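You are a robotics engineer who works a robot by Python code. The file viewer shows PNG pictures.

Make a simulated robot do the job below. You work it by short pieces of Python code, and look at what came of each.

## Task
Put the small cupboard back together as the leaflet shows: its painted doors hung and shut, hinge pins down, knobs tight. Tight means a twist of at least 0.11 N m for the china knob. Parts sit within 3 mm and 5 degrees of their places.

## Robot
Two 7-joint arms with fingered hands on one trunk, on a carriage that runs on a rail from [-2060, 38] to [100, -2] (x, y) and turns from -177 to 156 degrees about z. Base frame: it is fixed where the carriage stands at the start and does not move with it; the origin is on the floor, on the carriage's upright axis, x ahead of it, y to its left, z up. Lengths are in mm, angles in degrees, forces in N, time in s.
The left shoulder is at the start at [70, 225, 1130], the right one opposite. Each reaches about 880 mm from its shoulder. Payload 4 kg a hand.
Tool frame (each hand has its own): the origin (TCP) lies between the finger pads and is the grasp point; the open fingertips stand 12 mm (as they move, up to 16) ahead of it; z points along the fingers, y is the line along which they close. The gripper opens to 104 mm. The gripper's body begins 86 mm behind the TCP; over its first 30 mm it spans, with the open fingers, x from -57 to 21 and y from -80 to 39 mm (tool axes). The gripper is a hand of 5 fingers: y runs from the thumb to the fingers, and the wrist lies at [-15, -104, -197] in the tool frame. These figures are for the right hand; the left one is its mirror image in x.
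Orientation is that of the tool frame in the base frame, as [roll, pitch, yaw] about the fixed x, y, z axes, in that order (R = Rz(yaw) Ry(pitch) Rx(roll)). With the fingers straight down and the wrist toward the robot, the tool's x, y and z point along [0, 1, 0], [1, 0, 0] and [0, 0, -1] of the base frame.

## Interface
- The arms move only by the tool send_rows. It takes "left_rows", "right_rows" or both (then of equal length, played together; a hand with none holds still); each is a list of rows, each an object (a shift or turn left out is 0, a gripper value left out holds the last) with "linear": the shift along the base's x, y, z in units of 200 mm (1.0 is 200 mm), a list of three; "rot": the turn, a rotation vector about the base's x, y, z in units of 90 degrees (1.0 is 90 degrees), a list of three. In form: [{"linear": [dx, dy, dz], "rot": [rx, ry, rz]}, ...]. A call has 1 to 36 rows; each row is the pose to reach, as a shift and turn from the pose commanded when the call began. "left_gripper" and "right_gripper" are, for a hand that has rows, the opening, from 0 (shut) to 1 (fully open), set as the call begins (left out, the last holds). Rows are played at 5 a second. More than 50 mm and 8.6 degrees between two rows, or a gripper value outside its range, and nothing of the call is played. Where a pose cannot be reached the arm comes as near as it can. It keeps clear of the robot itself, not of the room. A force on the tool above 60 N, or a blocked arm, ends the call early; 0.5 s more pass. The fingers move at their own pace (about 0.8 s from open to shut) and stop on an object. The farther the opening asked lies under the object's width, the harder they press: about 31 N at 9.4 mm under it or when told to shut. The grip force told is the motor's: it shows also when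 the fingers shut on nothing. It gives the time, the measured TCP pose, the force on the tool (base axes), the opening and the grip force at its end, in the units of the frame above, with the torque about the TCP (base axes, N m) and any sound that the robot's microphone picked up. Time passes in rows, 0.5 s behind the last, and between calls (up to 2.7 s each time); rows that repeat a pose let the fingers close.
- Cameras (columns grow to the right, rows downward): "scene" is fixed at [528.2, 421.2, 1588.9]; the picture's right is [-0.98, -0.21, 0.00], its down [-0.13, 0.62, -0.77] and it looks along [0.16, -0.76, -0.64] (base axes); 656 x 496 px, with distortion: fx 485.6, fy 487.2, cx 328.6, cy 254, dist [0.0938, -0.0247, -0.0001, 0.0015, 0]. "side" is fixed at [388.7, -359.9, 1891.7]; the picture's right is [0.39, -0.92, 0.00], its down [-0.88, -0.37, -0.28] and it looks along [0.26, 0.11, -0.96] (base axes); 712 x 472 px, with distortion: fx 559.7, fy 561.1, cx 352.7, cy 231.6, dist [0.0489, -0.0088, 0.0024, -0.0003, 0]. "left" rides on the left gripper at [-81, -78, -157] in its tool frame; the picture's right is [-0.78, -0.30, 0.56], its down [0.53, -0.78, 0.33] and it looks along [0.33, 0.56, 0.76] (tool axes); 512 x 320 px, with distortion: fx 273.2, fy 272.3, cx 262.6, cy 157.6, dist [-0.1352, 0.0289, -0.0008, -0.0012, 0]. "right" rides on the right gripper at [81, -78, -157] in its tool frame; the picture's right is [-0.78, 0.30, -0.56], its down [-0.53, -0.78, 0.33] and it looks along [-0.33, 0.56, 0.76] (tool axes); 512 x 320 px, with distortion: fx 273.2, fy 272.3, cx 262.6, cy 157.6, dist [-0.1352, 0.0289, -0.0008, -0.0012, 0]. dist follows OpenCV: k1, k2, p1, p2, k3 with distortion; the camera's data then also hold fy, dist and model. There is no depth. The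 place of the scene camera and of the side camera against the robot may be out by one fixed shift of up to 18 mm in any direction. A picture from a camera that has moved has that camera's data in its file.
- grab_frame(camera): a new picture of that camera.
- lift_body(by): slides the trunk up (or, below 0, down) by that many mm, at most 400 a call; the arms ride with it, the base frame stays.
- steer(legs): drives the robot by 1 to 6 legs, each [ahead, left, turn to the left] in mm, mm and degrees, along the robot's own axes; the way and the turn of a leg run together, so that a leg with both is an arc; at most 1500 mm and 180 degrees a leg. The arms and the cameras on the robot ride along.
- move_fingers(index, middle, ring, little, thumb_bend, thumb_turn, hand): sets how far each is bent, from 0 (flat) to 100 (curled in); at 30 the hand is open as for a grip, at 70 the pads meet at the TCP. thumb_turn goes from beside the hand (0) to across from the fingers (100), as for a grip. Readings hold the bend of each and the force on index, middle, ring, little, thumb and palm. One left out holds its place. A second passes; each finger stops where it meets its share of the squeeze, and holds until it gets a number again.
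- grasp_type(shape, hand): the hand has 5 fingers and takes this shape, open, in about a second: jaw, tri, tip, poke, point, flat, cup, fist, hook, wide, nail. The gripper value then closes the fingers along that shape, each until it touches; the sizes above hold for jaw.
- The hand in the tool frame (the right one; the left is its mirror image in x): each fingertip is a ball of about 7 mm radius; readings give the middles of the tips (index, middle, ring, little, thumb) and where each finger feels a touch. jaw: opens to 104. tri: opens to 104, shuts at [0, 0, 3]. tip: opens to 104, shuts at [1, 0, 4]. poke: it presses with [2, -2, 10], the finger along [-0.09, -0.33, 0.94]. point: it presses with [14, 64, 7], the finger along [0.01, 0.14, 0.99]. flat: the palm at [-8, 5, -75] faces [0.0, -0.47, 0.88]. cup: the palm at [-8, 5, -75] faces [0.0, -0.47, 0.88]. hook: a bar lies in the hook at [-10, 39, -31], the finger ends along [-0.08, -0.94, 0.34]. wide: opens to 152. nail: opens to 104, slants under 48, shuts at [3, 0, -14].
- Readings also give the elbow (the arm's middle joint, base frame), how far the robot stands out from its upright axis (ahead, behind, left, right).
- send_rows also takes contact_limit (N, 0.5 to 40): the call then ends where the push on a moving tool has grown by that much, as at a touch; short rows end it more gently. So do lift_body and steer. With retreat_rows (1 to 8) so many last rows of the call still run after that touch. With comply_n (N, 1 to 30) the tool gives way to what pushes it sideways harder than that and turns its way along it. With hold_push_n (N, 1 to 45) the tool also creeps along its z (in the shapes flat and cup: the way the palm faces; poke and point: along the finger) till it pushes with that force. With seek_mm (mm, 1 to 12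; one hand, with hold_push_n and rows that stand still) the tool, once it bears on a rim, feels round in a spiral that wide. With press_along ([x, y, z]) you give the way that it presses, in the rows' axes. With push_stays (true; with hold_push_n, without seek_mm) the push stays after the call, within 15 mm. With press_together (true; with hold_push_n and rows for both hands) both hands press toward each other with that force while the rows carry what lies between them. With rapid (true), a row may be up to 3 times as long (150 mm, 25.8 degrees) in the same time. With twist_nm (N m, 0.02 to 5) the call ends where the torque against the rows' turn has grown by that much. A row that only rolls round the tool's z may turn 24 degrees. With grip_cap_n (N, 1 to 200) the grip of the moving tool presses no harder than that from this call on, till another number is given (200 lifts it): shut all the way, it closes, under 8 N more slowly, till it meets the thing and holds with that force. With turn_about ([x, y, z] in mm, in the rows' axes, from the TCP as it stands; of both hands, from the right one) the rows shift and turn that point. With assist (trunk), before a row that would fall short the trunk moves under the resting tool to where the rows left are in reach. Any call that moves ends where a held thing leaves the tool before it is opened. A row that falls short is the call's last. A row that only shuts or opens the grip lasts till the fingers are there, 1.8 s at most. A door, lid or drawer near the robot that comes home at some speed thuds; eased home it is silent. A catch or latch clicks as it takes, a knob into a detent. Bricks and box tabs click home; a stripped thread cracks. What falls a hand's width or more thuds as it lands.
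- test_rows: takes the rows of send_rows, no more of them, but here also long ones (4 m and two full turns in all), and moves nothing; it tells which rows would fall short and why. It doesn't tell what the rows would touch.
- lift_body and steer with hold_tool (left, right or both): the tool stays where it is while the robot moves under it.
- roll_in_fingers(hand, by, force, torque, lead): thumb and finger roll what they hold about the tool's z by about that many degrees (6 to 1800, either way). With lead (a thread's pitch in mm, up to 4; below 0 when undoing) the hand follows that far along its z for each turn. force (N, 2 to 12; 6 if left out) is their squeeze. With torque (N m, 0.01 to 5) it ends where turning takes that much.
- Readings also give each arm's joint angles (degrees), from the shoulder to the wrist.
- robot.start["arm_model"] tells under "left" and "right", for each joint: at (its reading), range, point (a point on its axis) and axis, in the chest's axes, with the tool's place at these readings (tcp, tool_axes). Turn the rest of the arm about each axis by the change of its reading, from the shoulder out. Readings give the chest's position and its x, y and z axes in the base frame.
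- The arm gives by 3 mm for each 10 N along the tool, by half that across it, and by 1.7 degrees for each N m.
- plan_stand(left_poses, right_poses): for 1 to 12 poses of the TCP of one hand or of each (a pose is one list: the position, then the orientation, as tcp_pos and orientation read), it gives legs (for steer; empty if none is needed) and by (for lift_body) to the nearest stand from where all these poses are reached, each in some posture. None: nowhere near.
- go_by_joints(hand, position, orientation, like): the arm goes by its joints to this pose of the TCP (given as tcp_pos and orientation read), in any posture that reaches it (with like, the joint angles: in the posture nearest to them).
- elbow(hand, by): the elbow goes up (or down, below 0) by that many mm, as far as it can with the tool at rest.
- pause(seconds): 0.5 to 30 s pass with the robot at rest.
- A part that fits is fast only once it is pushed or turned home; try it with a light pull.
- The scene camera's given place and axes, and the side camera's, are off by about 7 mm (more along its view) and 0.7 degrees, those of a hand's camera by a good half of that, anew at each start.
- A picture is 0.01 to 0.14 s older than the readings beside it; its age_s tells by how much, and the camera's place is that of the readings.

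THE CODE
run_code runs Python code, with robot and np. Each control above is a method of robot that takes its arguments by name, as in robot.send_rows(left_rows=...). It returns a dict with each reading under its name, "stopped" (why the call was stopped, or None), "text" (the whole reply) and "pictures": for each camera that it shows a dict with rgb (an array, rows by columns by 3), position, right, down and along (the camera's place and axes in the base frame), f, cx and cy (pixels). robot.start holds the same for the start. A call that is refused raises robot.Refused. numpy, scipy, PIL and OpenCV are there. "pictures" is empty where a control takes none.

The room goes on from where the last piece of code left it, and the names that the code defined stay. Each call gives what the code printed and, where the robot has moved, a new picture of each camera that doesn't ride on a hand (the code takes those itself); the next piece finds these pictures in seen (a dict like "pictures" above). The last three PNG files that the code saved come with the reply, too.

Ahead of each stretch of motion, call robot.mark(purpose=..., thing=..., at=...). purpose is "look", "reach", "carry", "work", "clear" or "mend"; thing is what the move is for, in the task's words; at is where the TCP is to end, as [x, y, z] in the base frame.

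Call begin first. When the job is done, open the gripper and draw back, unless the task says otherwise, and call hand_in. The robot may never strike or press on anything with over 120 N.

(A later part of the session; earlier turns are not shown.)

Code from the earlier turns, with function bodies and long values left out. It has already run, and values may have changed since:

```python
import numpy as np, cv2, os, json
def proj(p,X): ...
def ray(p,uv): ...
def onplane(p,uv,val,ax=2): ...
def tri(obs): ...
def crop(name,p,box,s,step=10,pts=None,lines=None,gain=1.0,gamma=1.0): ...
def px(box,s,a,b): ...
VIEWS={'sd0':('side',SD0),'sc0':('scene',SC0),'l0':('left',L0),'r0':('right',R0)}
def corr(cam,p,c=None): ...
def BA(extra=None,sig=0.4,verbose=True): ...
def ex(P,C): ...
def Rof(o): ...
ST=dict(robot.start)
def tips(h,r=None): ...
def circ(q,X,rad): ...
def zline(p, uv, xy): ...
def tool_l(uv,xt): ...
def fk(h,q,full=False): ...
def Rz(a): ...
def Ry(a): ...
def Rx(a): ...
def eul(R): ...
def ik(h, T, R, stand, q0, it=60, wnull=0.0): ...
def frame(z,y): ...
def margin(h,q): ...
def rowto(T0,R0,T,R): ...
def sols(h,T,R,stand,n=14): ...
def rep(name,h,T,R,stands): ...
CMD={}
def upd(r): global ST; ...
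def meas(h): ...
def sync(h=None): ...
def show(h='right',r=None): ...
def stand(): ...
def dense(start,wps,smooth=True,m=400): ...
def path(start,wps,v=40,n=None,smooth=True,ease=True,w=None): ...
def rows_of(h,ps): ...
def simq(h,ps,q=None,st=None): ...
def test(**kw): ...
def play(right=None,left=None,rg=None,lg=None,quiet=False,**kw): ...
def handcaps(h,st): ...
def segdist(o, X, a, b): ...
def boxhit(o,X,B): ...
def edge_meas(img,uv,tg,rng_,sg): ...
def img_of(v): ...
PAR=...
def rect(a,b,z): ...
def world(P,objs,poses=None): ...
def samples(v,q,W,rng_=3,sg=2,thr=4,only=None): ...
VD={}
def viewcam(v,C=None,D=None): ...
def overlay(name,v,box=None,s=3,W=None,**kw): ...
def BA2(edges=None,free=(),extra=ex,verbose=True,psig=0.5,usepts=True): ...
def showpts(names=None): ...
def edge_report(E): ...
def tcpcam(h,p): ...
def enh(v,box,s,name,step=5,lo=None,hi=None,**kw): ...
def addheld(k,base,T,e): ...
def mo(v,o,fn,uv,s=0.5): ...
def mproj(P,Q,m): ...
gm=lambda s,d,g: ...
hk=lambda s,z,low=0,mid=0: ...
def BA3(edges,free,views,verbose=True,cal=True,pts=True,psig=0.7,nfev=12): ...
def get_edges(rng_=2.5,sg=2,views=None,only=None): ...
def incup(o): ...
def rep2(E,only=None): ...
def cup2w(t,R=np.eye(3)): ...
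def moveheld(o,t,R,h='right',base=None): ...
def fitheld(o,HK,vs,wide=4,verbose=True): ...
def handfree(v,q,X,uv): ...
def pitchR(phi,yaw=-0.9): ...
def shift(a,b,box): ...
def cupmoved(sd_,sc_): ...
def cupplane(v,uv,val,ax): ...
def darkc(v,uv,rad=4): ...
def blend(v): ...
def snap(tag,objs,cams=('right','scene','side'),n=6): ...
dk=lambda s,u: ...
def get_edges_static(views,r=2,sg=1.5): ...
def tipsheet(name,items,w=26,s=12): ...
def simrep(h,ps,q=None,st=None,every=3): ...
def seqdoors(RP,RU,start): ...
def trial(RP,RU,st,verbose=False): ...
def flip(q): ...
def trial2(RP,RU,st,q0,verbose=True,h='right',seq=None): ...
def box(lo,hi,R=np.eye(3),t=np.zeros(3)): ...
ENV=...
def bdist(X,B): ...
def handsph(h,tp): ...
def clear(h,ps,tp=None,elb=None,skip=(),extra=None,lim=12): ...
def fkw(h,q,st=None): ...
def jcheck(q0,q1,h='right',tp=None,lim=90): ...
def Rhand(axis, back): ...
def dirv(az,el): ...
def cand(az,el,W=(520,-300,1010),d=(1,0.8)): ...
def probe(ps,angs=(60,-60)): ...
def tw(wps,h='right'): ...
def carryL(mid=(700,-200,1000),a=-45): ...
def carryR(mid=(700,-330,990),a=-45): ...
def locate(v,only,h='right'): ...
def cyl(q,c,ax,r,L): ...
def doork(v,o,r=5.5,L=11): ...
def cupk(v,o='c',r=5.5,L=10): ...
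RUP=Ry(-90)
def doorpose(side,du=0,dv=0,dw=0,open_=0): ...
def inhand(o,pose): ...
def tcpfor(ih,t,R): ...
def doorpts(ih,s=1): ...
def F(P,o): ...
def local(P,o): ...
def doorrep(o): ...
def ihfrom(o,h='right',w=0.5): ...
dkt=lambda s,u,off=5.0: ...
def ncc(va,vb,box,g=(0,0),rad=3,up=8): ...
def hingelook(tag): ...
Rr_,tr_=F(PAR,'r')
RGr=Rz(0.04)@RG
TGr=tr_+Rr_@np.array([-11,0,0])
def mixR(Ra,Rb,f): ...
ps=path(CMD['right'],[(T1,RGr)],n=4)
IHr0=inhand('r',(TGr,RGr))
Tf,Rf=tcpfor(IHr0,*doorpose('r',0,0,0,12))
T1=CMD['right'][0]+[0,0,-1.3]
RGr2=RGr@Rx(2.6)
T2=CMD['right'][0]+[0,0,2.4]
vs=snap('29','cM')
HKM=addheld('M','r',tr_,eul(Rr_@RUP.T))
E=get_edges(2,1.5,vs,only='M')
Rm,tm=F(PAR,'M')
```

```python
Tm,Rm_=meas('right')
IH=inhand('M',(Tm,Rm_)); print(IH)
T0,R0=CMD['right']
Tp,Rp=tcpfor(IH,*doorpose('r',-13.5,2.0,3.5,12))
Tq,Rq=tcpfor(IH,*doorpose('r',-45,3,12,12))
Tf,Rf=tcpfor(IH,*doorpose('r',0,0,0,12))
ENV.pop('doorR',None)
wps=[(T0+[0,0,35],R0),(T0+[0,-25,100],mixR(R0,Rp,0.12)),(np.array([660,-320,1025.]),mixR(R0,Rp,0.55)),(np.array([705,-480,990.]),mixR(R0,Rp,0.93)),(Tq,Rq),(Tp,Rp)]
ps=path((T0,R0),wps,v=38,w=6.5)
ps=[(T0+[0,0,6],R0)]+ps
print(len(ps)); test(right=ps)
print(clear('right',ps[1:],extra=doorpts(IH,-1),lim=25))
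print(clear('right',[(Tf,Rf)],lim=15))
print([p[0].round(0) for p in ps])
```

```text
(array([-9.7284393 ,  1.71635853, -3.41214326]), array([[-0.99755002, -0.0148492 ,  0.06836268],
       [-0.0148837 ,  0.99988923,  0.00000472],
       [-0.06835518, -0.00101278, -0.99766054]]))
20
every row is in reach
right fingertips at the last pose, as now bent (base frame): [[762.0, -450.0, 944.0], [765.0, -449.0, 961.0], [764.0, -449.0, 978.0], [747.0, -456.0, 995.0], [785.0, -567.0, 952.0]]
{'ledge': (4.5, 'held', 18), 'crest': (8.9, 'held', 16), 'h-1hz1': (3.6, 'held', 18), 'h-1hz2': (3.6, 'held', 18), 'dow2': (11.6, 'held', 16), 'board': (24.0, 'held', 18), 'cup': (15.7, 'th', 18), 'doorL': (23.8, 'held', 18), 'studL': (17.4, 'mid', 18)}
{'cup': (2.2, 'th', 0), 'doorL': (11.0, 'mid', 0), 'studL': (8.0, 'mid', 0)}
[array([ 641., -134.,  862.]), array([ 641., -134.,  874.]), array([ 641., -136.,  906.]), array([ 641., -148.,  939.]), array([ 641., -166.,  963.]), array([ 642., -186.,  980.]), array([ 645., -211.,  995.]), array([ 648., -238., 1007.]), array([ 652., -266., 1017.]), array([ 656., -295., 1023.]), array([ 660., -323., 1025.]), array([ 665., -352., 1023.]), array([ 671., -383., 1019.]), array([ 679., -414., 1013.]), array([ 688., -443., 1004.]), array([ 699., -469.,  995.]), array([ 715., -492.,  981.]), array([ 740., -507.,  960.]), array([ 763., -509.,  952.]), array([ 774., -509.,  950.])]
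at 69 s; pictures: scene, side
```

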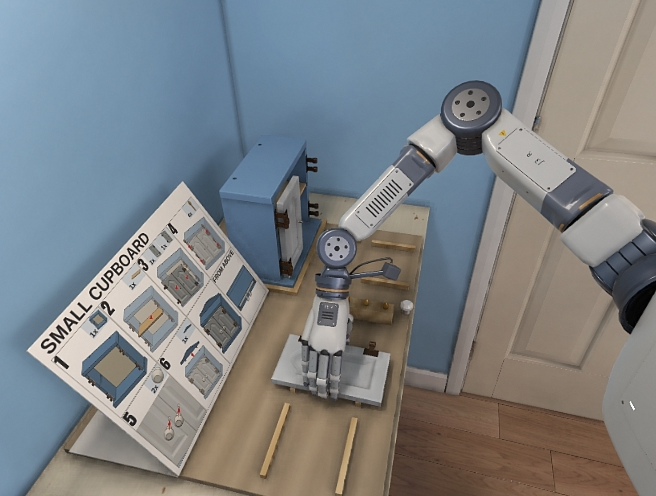

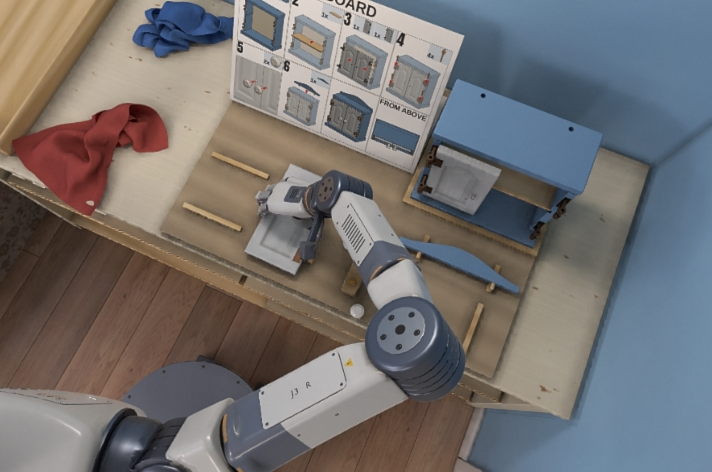

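```python
Tp,Rp=tcpfor(IH,*doorpose('r',-21,2.0,8,12))
Tq,Rq=tcpfor(IH,*doorpose('r',-48,3,24,12))
wps=[(T0+[0,0,35],R0),(T0+[0,-25,100],mixR(R0,Rp,0.12)),(np.array([660,-320,1025.]),mixR(R0,Rp,0.55)),(np.array([703,-475,1000.]),mixR(R0,Rp,0.93)),(Tq,Rq),(Tp,Rp)]
ps=[(T0+[0,0,6],R0)]+path((T0,R0),wps,v=38,w=6.5)
print(clear('right',ps[1:],extra=doorpts(IH,-1),lim=25))
robot.mark(purpose='carry',thing='right door',at=[float(x) for x in Tf])
r=play(right=ps)
vs=snap('30','cN')
t,R=cup2w(*doorpose('r',-21,2.0,8,12))
HKN=addheld('N','r',t,eul(R@RUP.T))
print(cupmoved(VIEWS['sd30'][1]['rgb'],VIEWS['sc30'][1]['rgb']))
overlay('a.png','r30',s=2); overlay('b.png','sc30',(260,140,360,270),7); overlay('c.png','sd30',(470,160,590,270),8)
```

```text
{'crest': (12.3, 'held', 17), 'dow2': (23.2, 'held', 16), 'ledge': (9.0, 'held', 18), 'h-1hz1': (6.1, 'held', 18), 'h-1hz2': (6.1, 'held', 18), 'cup': (23.2, 'th', 18)}
right t 73.0 stopped: None | tcp [ 765.1 -511.6  954.5] err [-1.4 -2.2 -0. ] [-0.3 -0.   0.1] | F [-0.3, 0.0, -2.2] M [0.0, 0.01, 0.01] | w 100.9 13.6 [7.6, 2.6, 3.3, 0.1, 13.2, 0.0] 
    q [13.8, 49.5, 43.7, 57.5, 107.9, -88.4, -164.7] elbow [351.9, -442.8, 926.2] chest z 1130.7
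   * right_touch : [[6.7, 54.7, -1.3], [-10.6, 55.5, 2.5], [-27.7, 54.9, -0.6], None, [-0.2, -53.3, -0.1]]
   * right joints allow a turn about the tool's z of : [180.0, -10.0]
[(array([ 0.09, -0.36], dtype=float32), 0.963), (array([ 0.13, -0.32], dtype=float32), 0.966), (array([-0.55,  0.07], dtype=float32), 0.948)]
at 73 s; pictures: scene, side, a.png, b.png, c.png
```

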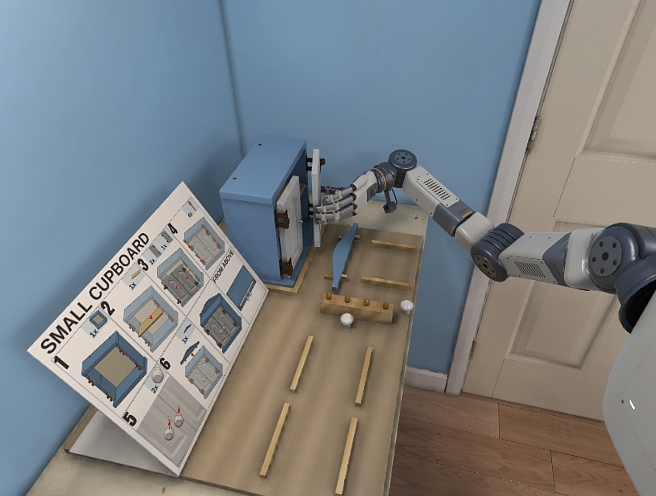

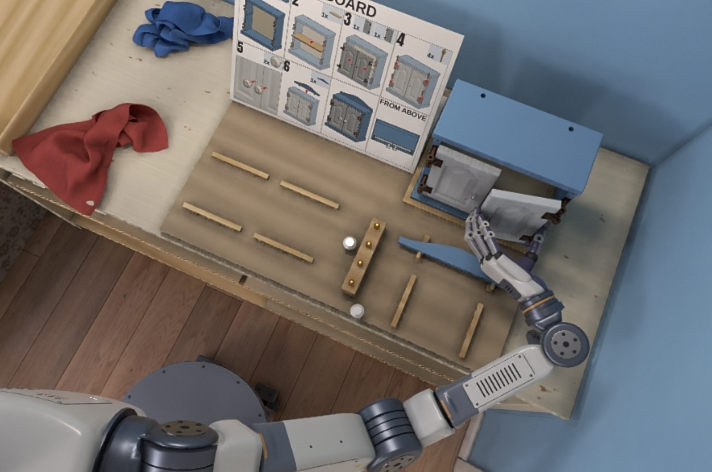

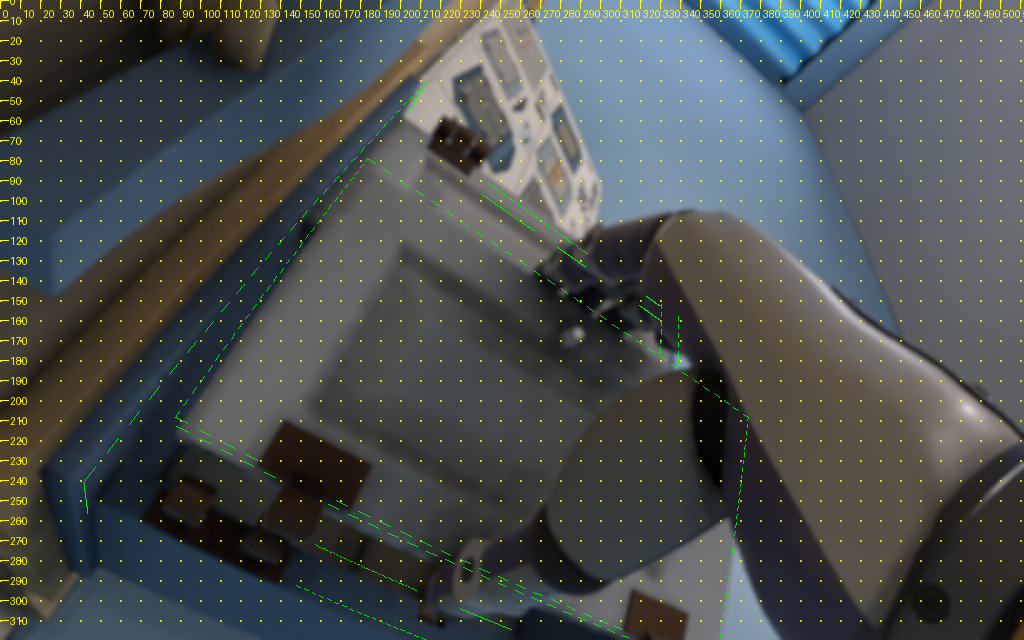

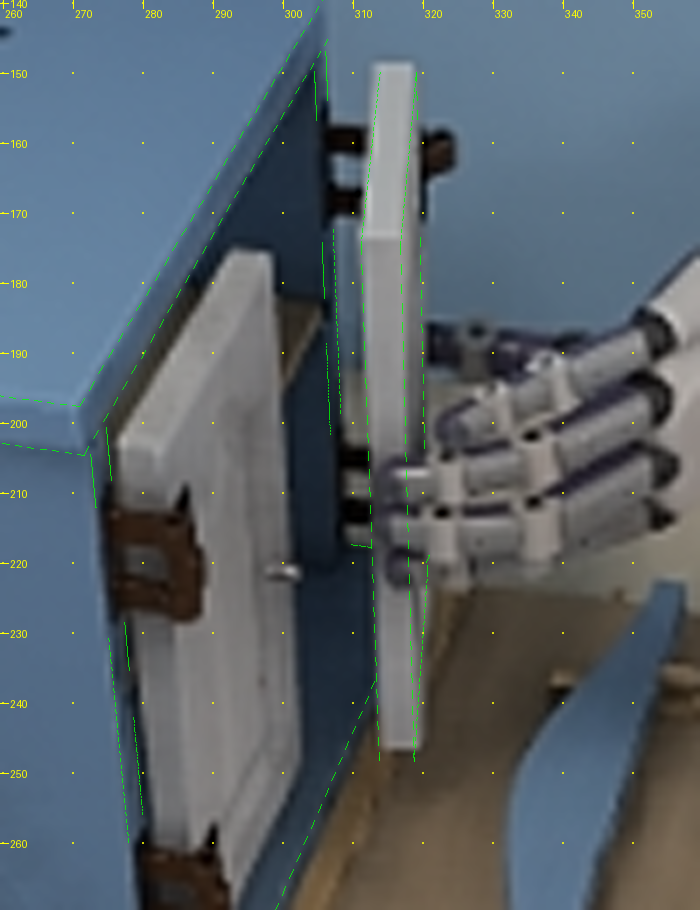

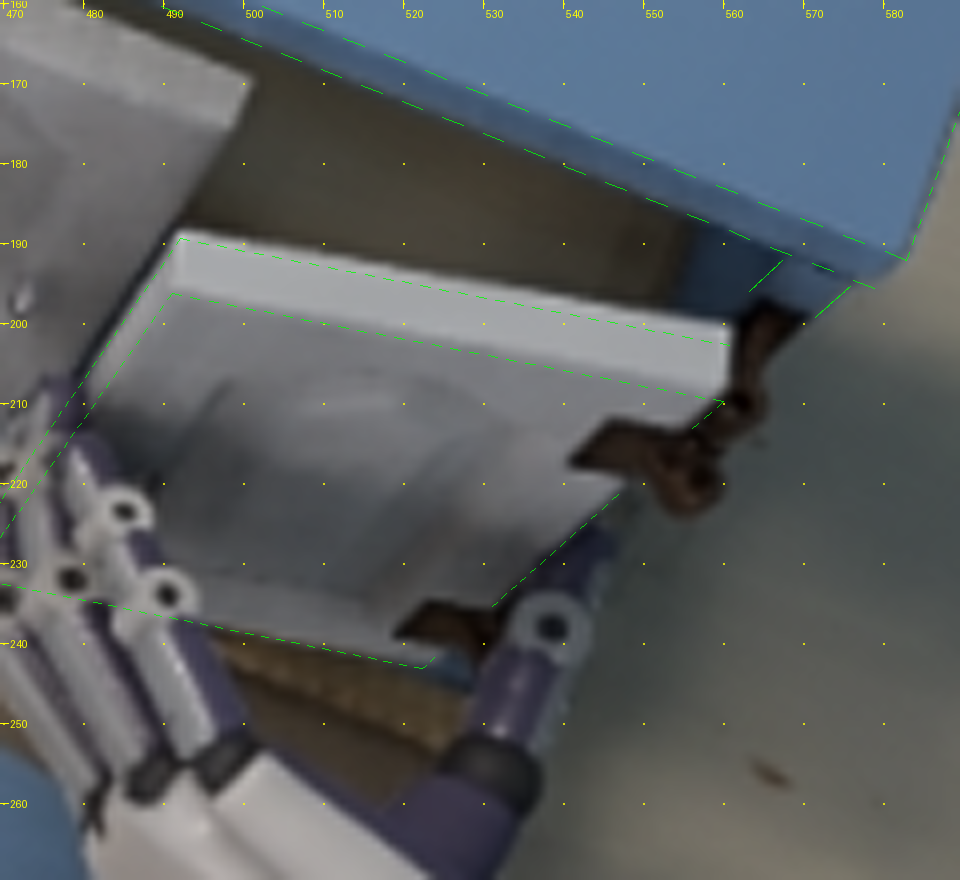

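```python
print(darkc('sd30',(557,219.5),2),darkc('sd30',(562,210.3),2))
mo('sd30','N',dkt(-1,'du1'),darkc('sd30',(557,219.5),2),0.3)
mo('sc30','N',dk(-1,'du1'),(322.3,161.3),0.5)
fitheld('N',HKN,vs); doorrep('N')
enh('r30',(60,195,200,305),7,'a.png',lines=cupk('r30',r=5.25)+doork('r30','N',r=5.25,L=10),hi=90)
enh('sd30',(535,190,580,235),18,'b.png',lines=cupk('sd30',r=5.25)+doork('sd30','N',r=5.25,L=10),hi=120)
overlay('c.png','r30',s=2,gain=1.6)
```

```text
(np.float64(557.21), np.float64(219.17)) (np.float64(562.21), np.float64(209.67))
r30 [-0.14 -0.26  1.24  0.51 -0.14  0.01]
N_x=763.53(0.15) N_y=-508.16(0.13) N_z=967.30(0.16) N_r=-0.41(0.10) N_p=0.58(0.08) N_w=12.31(0.16)
pts>0.8px []
r30 [('N0', 11, 0.0, 0.37), ('N1', 19, 0.03, 0.85), ('N2', 37, -0.11, 0.56), ('N3', 4, 0.26, 0.2)]
sc30 [('N0', 12, -0.74, 0.66), ('N1', 7, -0.77, 1.06), ('N2', 8, -0.02, 0.39), ('N3', 15, -0.1, 0.45), ('N4', 11, 0.01, 0.14), ('N7', 11, 0.31, 0.18)]
sd30 [('N0', 17, -0.21, 0.4), ('N1', 11, 0.09, 0.15), ('N2', 9, 0.08, 0.58), ('N3', 10, -0.06, 0.17), ('N4', 16, 0.49, 0.13), ('N7', 2, 0.19, 0.02)]
upper knuckle off [-18.96   2.6   11.26]
lower knuckle off [-20.     1.42  11.38]
centre [-46.53 -52.34 111.83] turn [-0.41  0.58 13.34] bottom w [np.float64(12.2), np.float64(12.08), np.float64(11.44), np.float64(11.32)] back u [np.float64(-21.6), np.float64(-46.5), np.float64(-23.2), np.float64(-48.1)]
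at 73 s; pictures: a.png, b.png, c.png
```

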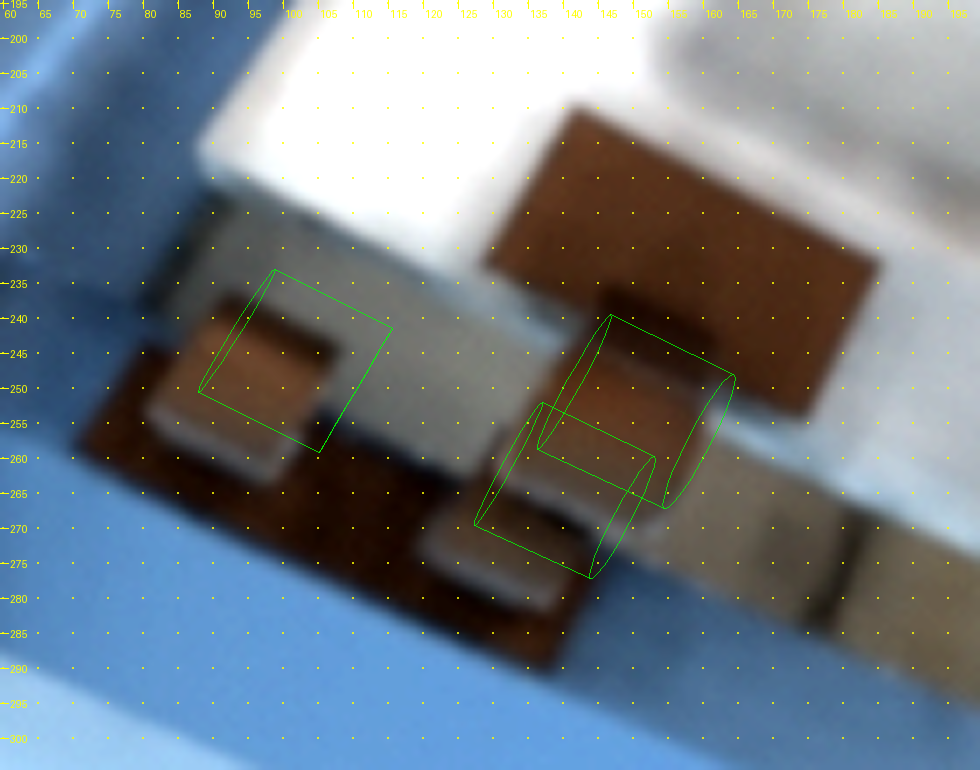

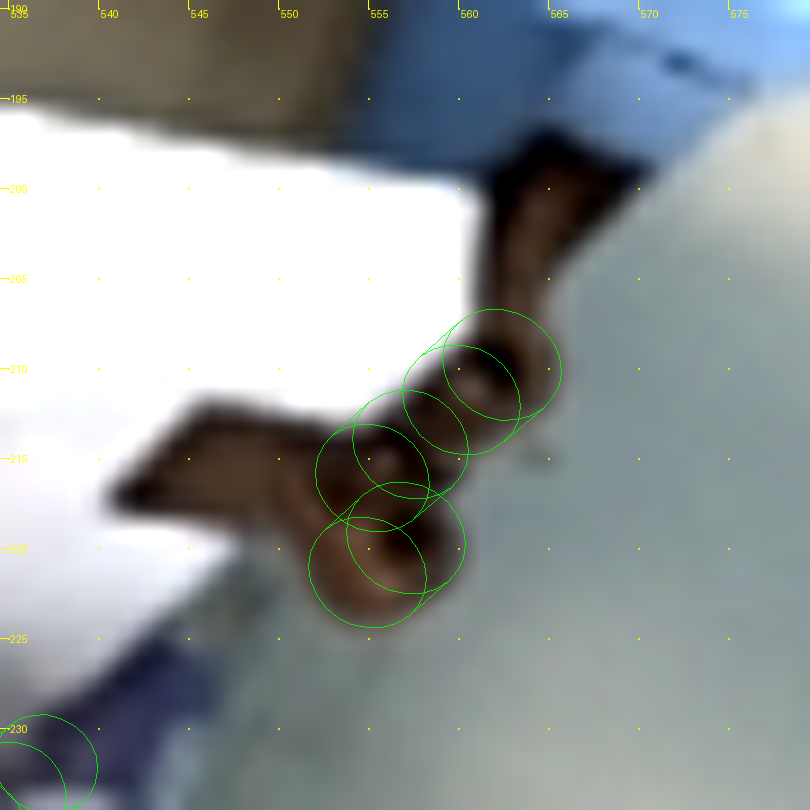

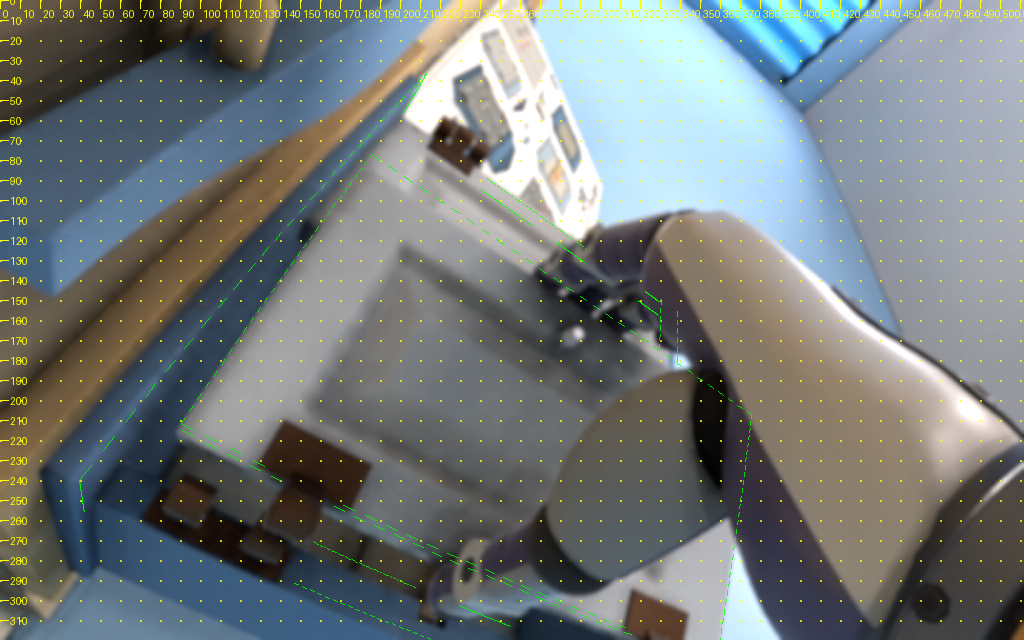

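```python
hkc=lambda s,z,low:(lambda P:(P['hu'],s*P['hv'],P[z]-low*P['kp']-5.0))
mo('r30','c',hkc(-1,'hz2',1),(94.4,249.9),0.5); mo('r30','c',hkc(-1,'hz2',0),(133.7,267.9),0.5)
mo('r30','N',dk(-1,'du2'),(146,256.3),0.5)
enh('r30',(200,50,260,100),14,'b.png',lines=cupk('r30',r=5.25))
for it in range(3):
    E=get_edges(5 if it==0 else 2.5,3,vs); BA3(E,HKN,vs,cal=False,pts=False,verbose=it==2)
doorrep('N'); rep2(E,'N'); rep2(E,'c')
enh('r30',(60,195,200,305),7,'a.png',lines=cupk('r30',r=5.25)+doork('r30','N',r=5.25,L=10),hi=90)
enh('r30',(200,50,260,100),14,'b.png',lines=cupk('r30',r=5.25))
overlay('c.png','r30',s=2,gain=1.6)
```

```text
r30 [ 0.55 -0.48  1.57  0.59 -0.03 -0.03]
N_x=763.61(0.16) N_y=-507.93(0.13) N_z=967.39(0.16) N_r=-0.47(0.10) N_p=0.41(0.09) N_w=12.53(0.17)
pts>0.8px [(87, 'r30', (6.9, -3.7)), (88, 'r30', (6.0, -3.1)), (89, 'r30', (4.0, -2.8))]
upper knuckle off [-18.86   2.89  11.4 ]
lower knuckle off [-19.5    1.65  11.52]
centre [-46.46 -52.1  111.93] turn [-0.47  0.41 13.56] bottom w [np.float64(12.36), np.float64(12.27), np.float64(11.47), np.float64(11.39)] back u [np.float64(-21.6), np.float64(-47.0), np.float64(-22.6), np.float64(-48.0)]
r30 [('N0', 11, -0.09, 0.72), ('N1', 19, -0.31, 0.98), ('N2', 41, -0.26, 1.04), ('N3', 5, 0.26, 1.07)]
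sc30 [('N0', 12, -1.71, 0.6), ('N1', 7, -0.88, 0.87), ('N2', 8, 0.13, 0.4), ('N3', 15, -0.08, 0.44), ('N4', 11, 0.07, 0.19), ('N7', 11, 0.39, 0.14)]
sd30 [('N0', 17, -0.13, 0.46), ('N1', 11, 0.28, 0.51), ('N2', 9, 0.17, 0.92), ('N3', 10, -0.11, 0.51), ('N4', 16, 0.56, 0.19), ('N7', 4, 0.12, 0.05)]
r30 [('c2', 49, 0.56, 1.3), ('c5', 6, 0.23, 0.58), ('c7', 8, -1.2, 0.08), ('c9', 9, 1.47, 0.34), ('c13', 16, -0.44, 0.96), ('c15', 9, 0.95, 0.52), ('c16', 1, -0.45, 0.0), ('c17', 7, -0.4, 0.83)]
sc30 [('c0', 29, 0.06, 0.25), ('c1', 28, -0.08, 0.3), ('c2', 19, -1.81, 0.6), ('c3', 21, 0.14, 0.04), ('c4', 13, 0.48, 0.11), ('c5', 3, 2.4, 0.06), ('c6', 12, -0.56, 0.09), ('c9', 1, -0.29, 0.0), ('c12', 11, -0.19, 0.22), ('c17', 1, 0.28, 0.0)]
sd30 [('c0', 39, 0.12, 0.08), ('c1', 38, 0.08, 0.06), ('c2', 16, -2.12, 1.22), ('c3', 30, 0.26, 0.05), ('c4', 16, -0.02, 0.09), ('c5', 3, 0.31, 0.08), ('c7', 5, 1.0, 0.1), ('c8', 3, 1.58, 0.81), ('c9', 3, -0.29, 0.06), ('c10', 1, 0.8, 0.0), ('c11', 1, 0.26, 0.0), ('c12', 17, -0.12, 0.58), ('c18', 1, -1.66, 0.0), ('c19', 1, 0.03, 0.0)]
at 73 s; pictures: a.png, b.png, c.png
```

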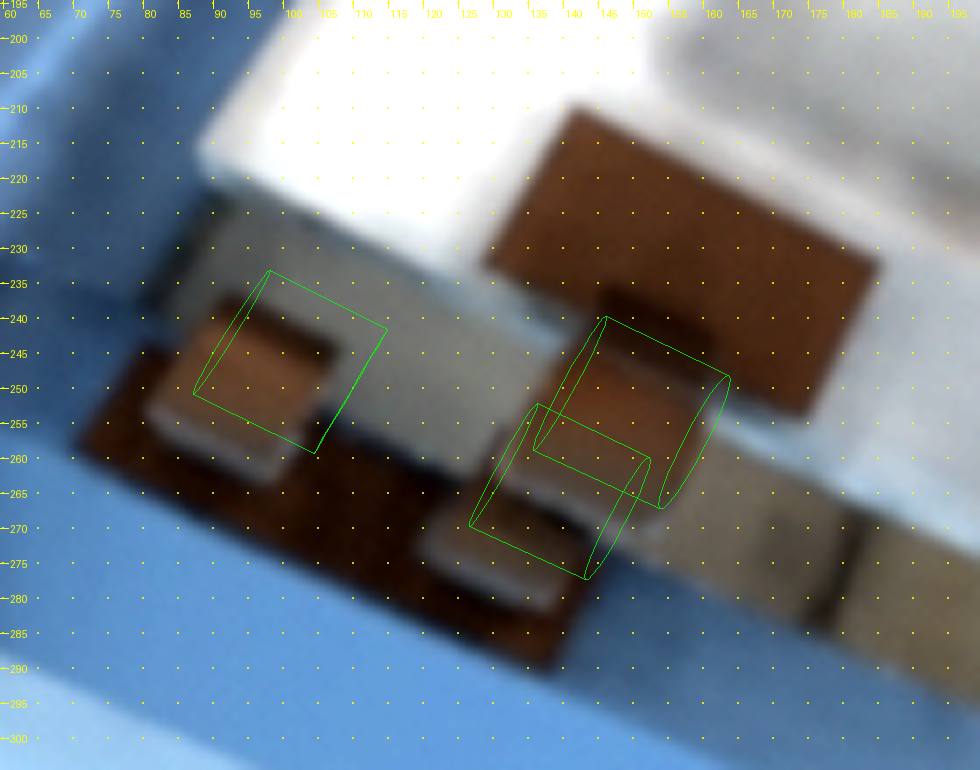

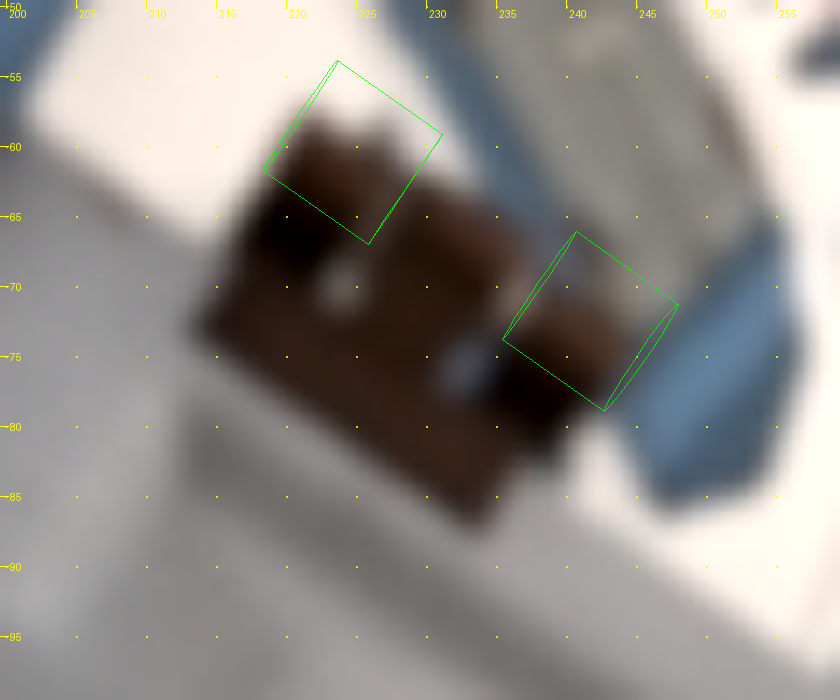

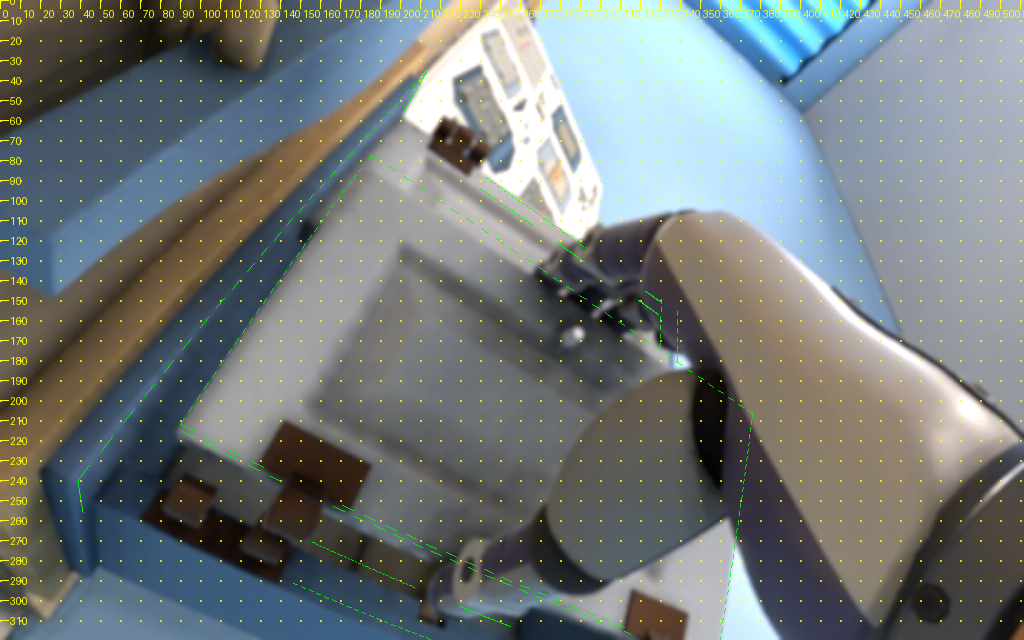

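```python
mo('r30','c',hkc(1,'hz2',1),(221.7,63.8),0.5); mo('r30','c',hkc(1,'hz2',0),(239,75.8),0.5)
BA3({},HKN,vs,cal=False,pts=False,nfev=40)
for it in range(2):
    E=get_edges(1.5,1.5,vs); BA3(E,HKN,vs,cal=False,pts=False,verbose=it==1)
doorrep('N'); rep2(E,'N'); rep2(E,'c')
enh('r30',(60,195,200,305),7,'a.png',lines=cupk('r30',r=5.25)+doork('r30','N',r=5.25,L=10),hi=90)
overlay('c.png','r30',s=2,gain=1.6)
```

```text
r30 [ 3.7  -0.69  1.79 -0.04 -0.08 -0.01]
N_x=762.98(3.96) N_y=-507.87(1.16) N_z=968.37(1.47) N_r=-0.17(0.33) N_p=1.37(3.16) N_w=11.84(3.85)
pts>0.8px []
r30 [ 4.48 -0.44  1.16 -0.09  0.07  0.02]
N_x=763.11(0.14) N_y=-507.91(0.12) N_z=969.16(0.15) N_r=-0.43(0.09) N_p=0.40(0.08) N_w=11.73(0.16)
pts>0.8px [(87, 'r30', (0.7, -1.3))]
upper knuckle off [-20.19   2.77  13.13]
lower knuckle off [-20.85   1.62  13.25]
centre [-46.95 -52.1  113.7 ] turn [-0.43  0.4  12.76] bottom w [np.float64(14.09), np.float64(14.01), np.float64(13.28), np.float64(13.19)] back u [np.float64(-22.8), np.float64(-46.7), np.float64(-23.8), np.float64(-47.7)]
r30 [('N0', 1, 0.28, 0.0), ('N1', 15, 0.04, 0.46), ('N2', 25, -0.12, 0.46), ('N3', 14, -0.17, 0.25)]
sc30 [('N0', 10, -0.27, 0.38), ('N1', 7, -0.03, 0.85), ('N2', 8, 0.12, 0.36), ('N3', 15, -0.22, 0.45), ('N4', 11, 0.24, 0.07), ('N7', 11, 0.26, 0.14)]
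sd30 [('N0', 17, -0.29, 0.27), ('N1', 12, -0.15, 0.18), ('N2', 9, 0.16, 0.19), ('N3', 10, -0.24, 0.27), ('N4', 16, 0.42, 0.08), ('N7', 1, 0.07, 0.0)]
r30 [('c2', 49, -0.82, 0.42), ('c5', 6, 0.7, 0.29), ('c13', 16, 0.3, 0.1), ('c15', 15, -0.43, 0.24), ('c16', 1, -0.53, 0.0), ('c17', 14, 0.1, 0.13)]
sc30 [('c0', 29, 0.06, 0.11), ('c1', 28, -0.08, 0.3), ('c2', 19, -0.26, 0.35), ('c3', 21, 0.14, 0.04), ('c4', 13, 0.48, 0.11), ('c5', 3, 0.37, 0.24), ('c6', 12, -0.56, 0.09), ('c9', 1, -0.29, 0.0), ('c12', 11, -0.19, 0.22), ('c17', 1, 0.28, 0.0)]
sd30 [('c0', 39, 0.12, 0.08), ('c1', 38, 0.08, 0.06), ('c2', 16, -0.33, 0.13), ('c3', 30, 0.26, 0.05), ('c4', 16, -0.02, 0.09), ('c5', 3, 0.31, 0.08), ('c7', 5, 1.0, 0.1), ('c8', 3, -0.01, 1.25), ('c9', 3, -0.29, 0.06), ('c10', 1, 0.8, 0.0), ('c11', 1, 0.26, 0.0), ('c12', 17, -0.16, 0.53), ('c19', 1, 0.03, 0.0)]
at 73 s; pictures: a.png, c.png
```

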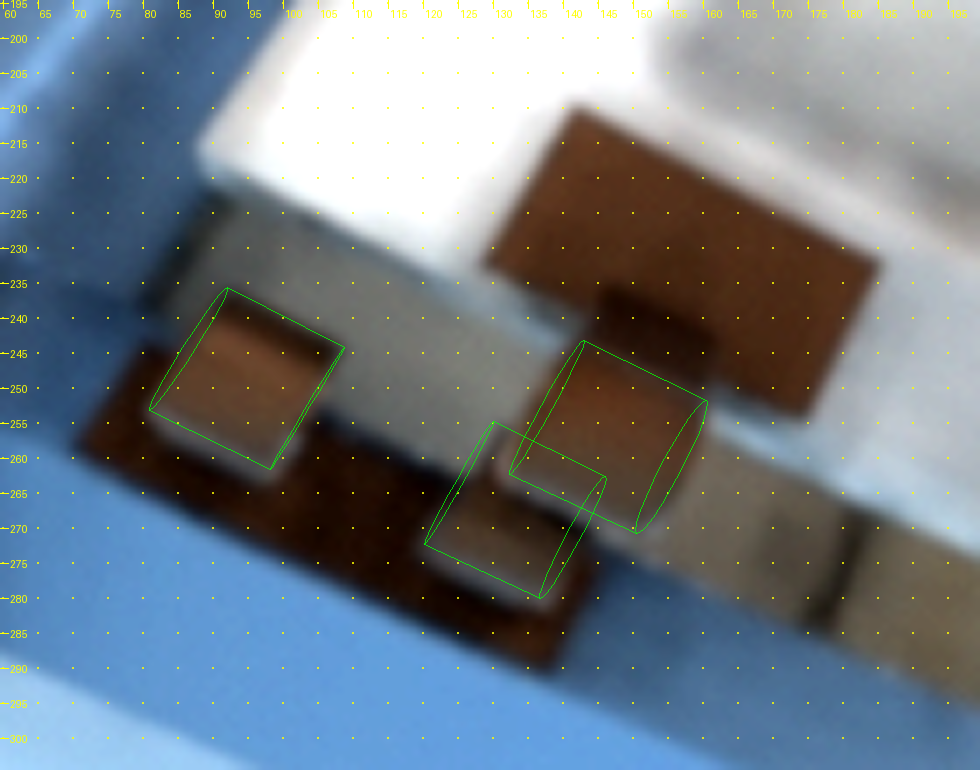

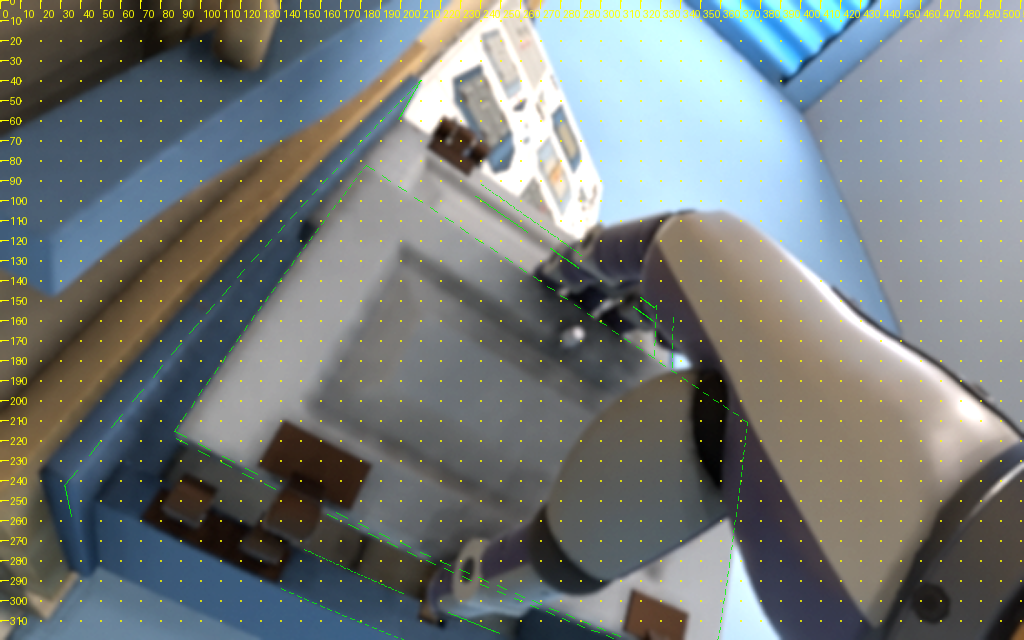

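```python
IH=inhand('N',CMD['right'])
wp=[tcpfor(IH,*doorpose('r',-16,1.4,4,12)),tcpfor(IH,*doorpose('r',-13.2,0.8,1.0,12))]
ps=path(CMD['right'],wp,n=5,ease=True)
r=play(right=ps,contact_limit=3)
vs=snap('31','cO')
t,R=cup2w(*doorpose('r',-13.2,0.8,1.0,12))
HKO=addheld('O','r',t,eul(R@RUP.T))
VD['r31']=VD['r30'].copy()
enh('r31',(60,195,200,305),7,'a.png',lines=cupk('r31',r=5.25)+doork('r31','O',r=5.25,L=10),hi=90)
enh('sd31',(535,190,580,235),18,'b.png',lines=cupk('sd31',r=5.25)+doork('sd31','O',r=5.25,L=10),hi=120)
enh('sc31',(295,140,345,225),10,'c.png',lines=cupk('sc31',r=5.25)+doork('sc31','O',r=5.25,L=10))
```

```text
right t 74.4 stopped: None | tcp [ 773.5 -510.3  943.6] err [-1.1  0.4  0.7] [-0.2 -0.  -0.2] | F [-0.3, -0.8, -1.4] M [-0.01, -0.01, 0.01] | w 100.9 13.3 [7.6, 2.8, 3.3, 0.1, 13.2, 0.0] 
    q [15.0, 48.5, 42.9, 55.5, 107.3, -87.3, -166.6] elbow [359.4, -442.3, 927.6] chest z 1130.7
   * right_touch : [[7.1, 55.2, -2.5], [-10.9, 55.0, 3.5], [-27.9, 55.0, -0.9], None, [-0.3, -53.0, -1.3]]
   * right joints allow a turn about the tool's z of : [180.0, -10.0]
at 74 s; pictures: scene, side, a.png, b.png, c.png
```

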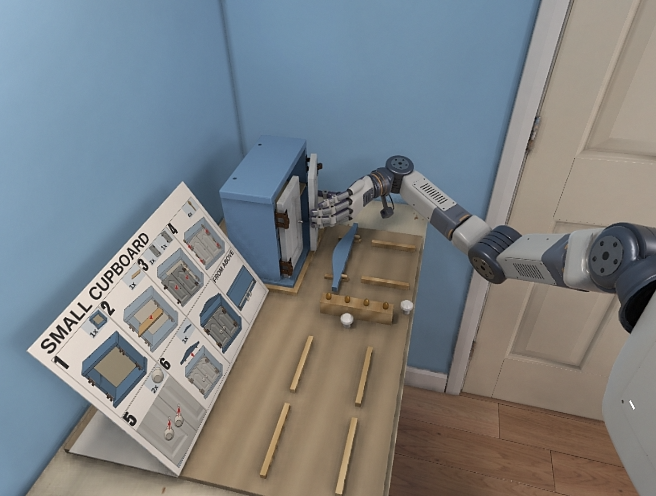

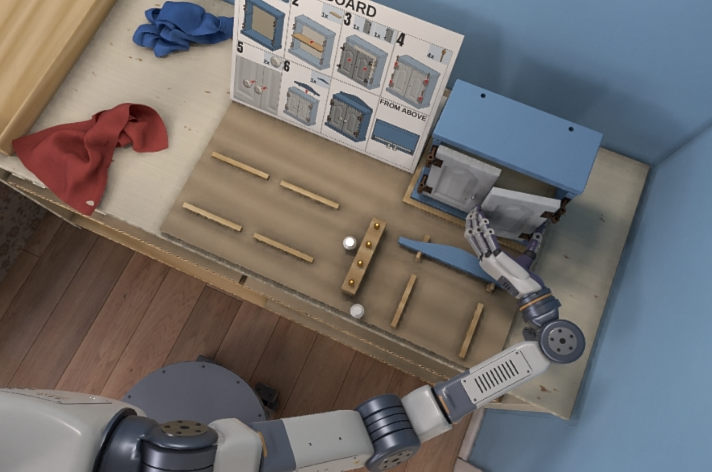

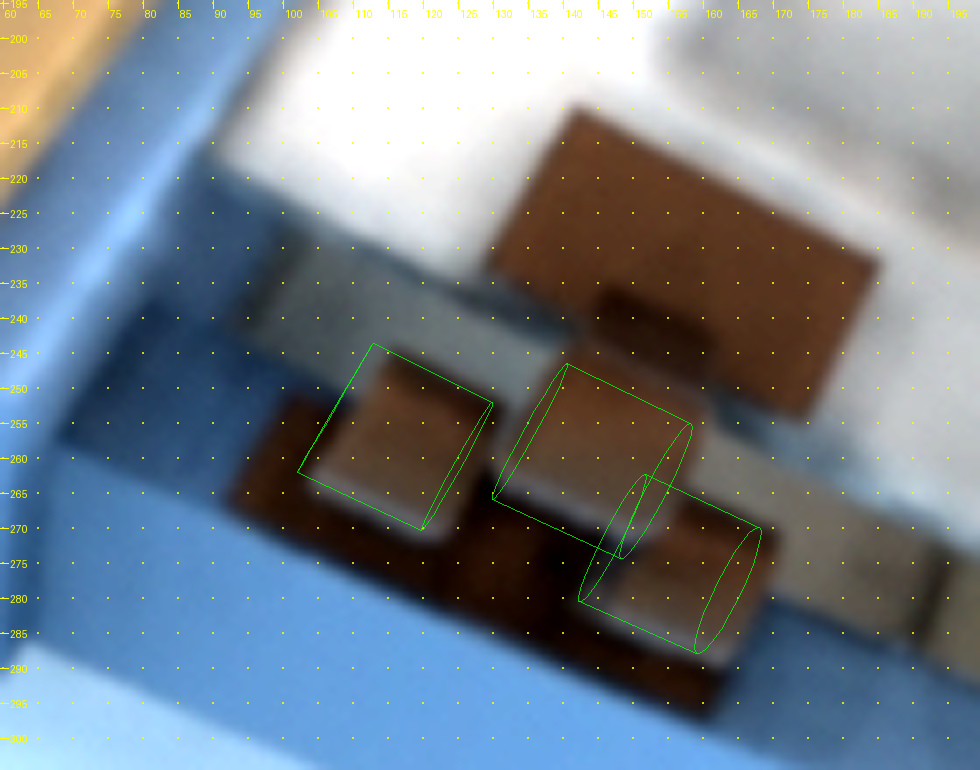

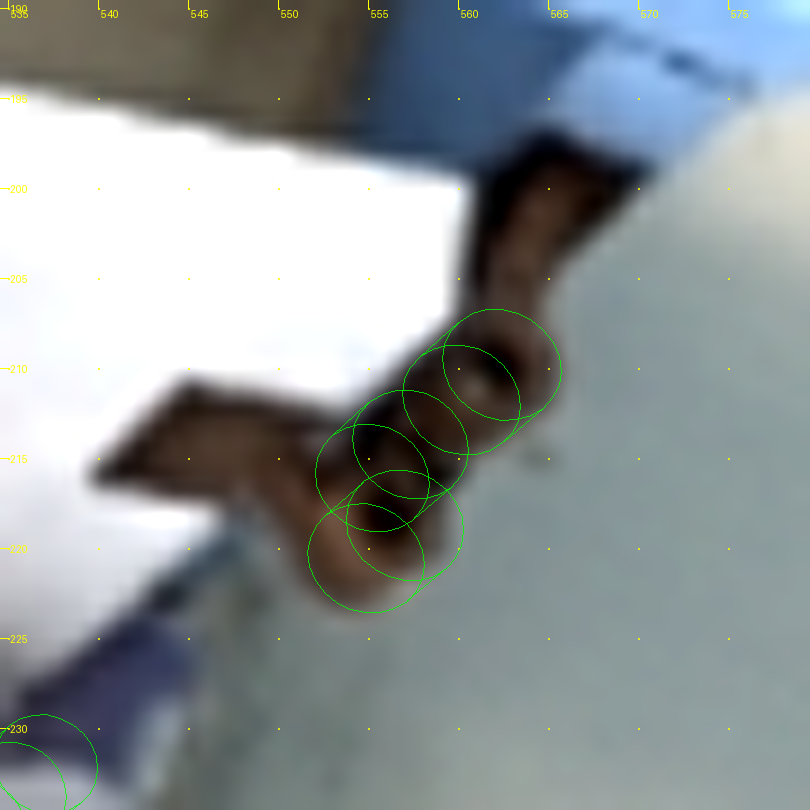

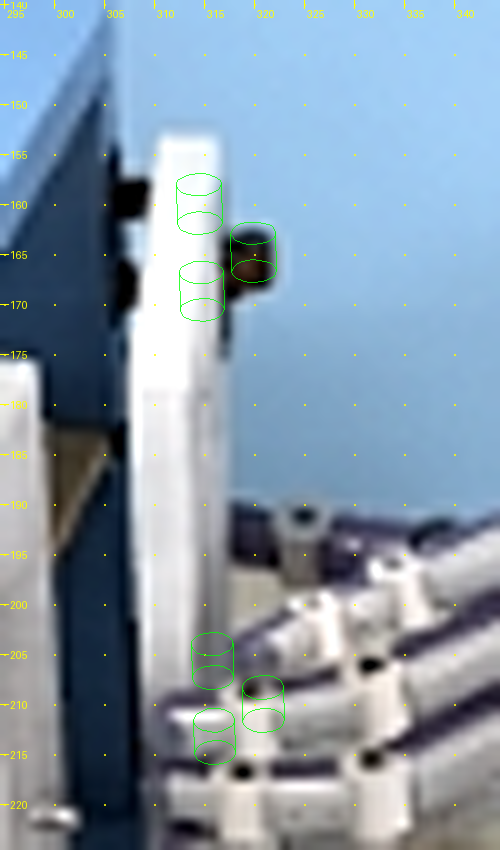

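```python
mo('r31','c',hkc(-1,'hz2',1),(118.1,258.4),0.5); mo('r31','c',hkc(-1,'hz2',0),(157.2,276.4),0.5)
mo('r31','O',dk(-1,'du2'),(146,256.3),0.5)
d,_=ncc('sd30','sd31',(539,209,552,221),(-1,-1)); print(d,_)
mo('sd31','O',dkt(-1,'du1'),np.array([557.21,219.17])+d,0.3)
mo('sc31','O',dk(-1,'du1'),(319.7,165.5),0.5)
def fit2(o,HK,vs):
    BA3({},HK,vs,cal=False,pts=False,nfev=30,verbose=False)
    for it in range(3):
        E=get_edges(2.5 if it==0 else 1.5,1.5,vs); BA3(E,HK,vs,cal=False,pts=False,verbose=it==2)
    out=doorrep(o); rep2(E,o); return out
fit2('O',HKO,vs)
enh('r31',(60,195,200,305),7,'a.png',lines=cupk('r31',r=5.25)+doork('r31','O',r=5.25,L=10),hi=90)
overlay('c.png','r31',s=2,gain=1.6)
```

```text
[-0.875 -1.25 ] 0.993
r31 [ 3.18  2.71 -0.56 -1.13 -0.12 -0.27]
O_x=770.96(0.15) O_y=-508.28(0.13) O_z=956.87(0.13) O_r=-0.02(0.10) O_p=0.11(0.09) O_w=11.00(0.16)
pts>0.8px [(92, 'r31', (0.6, -2.2)), (93, 'r31', (0.4, -1.9)), (94, 'r31', (1.0, 0.4))]
upper knuckle off [-13.33   1.94   0.37]
lower knuckle off [-13.57   1.85   0.48]
centre [-39.11 -52.33 101.41] turn [-0.02  0.11 12.03] bottom w [np.float64(1.41), np.float64(1.38), np.float64(1.37), np.float64(1.35)] back u [np.float64(-15.9), np.float64(-38.4), np.float64(-16.3), np.float64(-38.8)]
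r31 [('O0', 11, 0.23, 0.18), ('O1', 12, 0.2, 0.34), ('O2', 44, 0.16, 0.47), ('O3', 15, 0.38, 0.79)]
sc31 [('O0', 10, -0.51, 0.4), ('O1', 7, 0.42, 0.24), ('O2', 8, 0.02, 0.22), ('O3', 14, 0.07, 0.62), ('O4', 8, 0.39, 0.4), ('O7', 4, 0.72, 0.09)]
sd31 [('O0', 15, -0.28, 0.27), ('O1', 11, -0.23, 0.12), ('O2', 9, -0.06, 0.39), ('O3', 9, -0.23, 0.49), ('O4', 15, 0.49, 0.11)]
at 74 s; pictures: a.png, c.png
```

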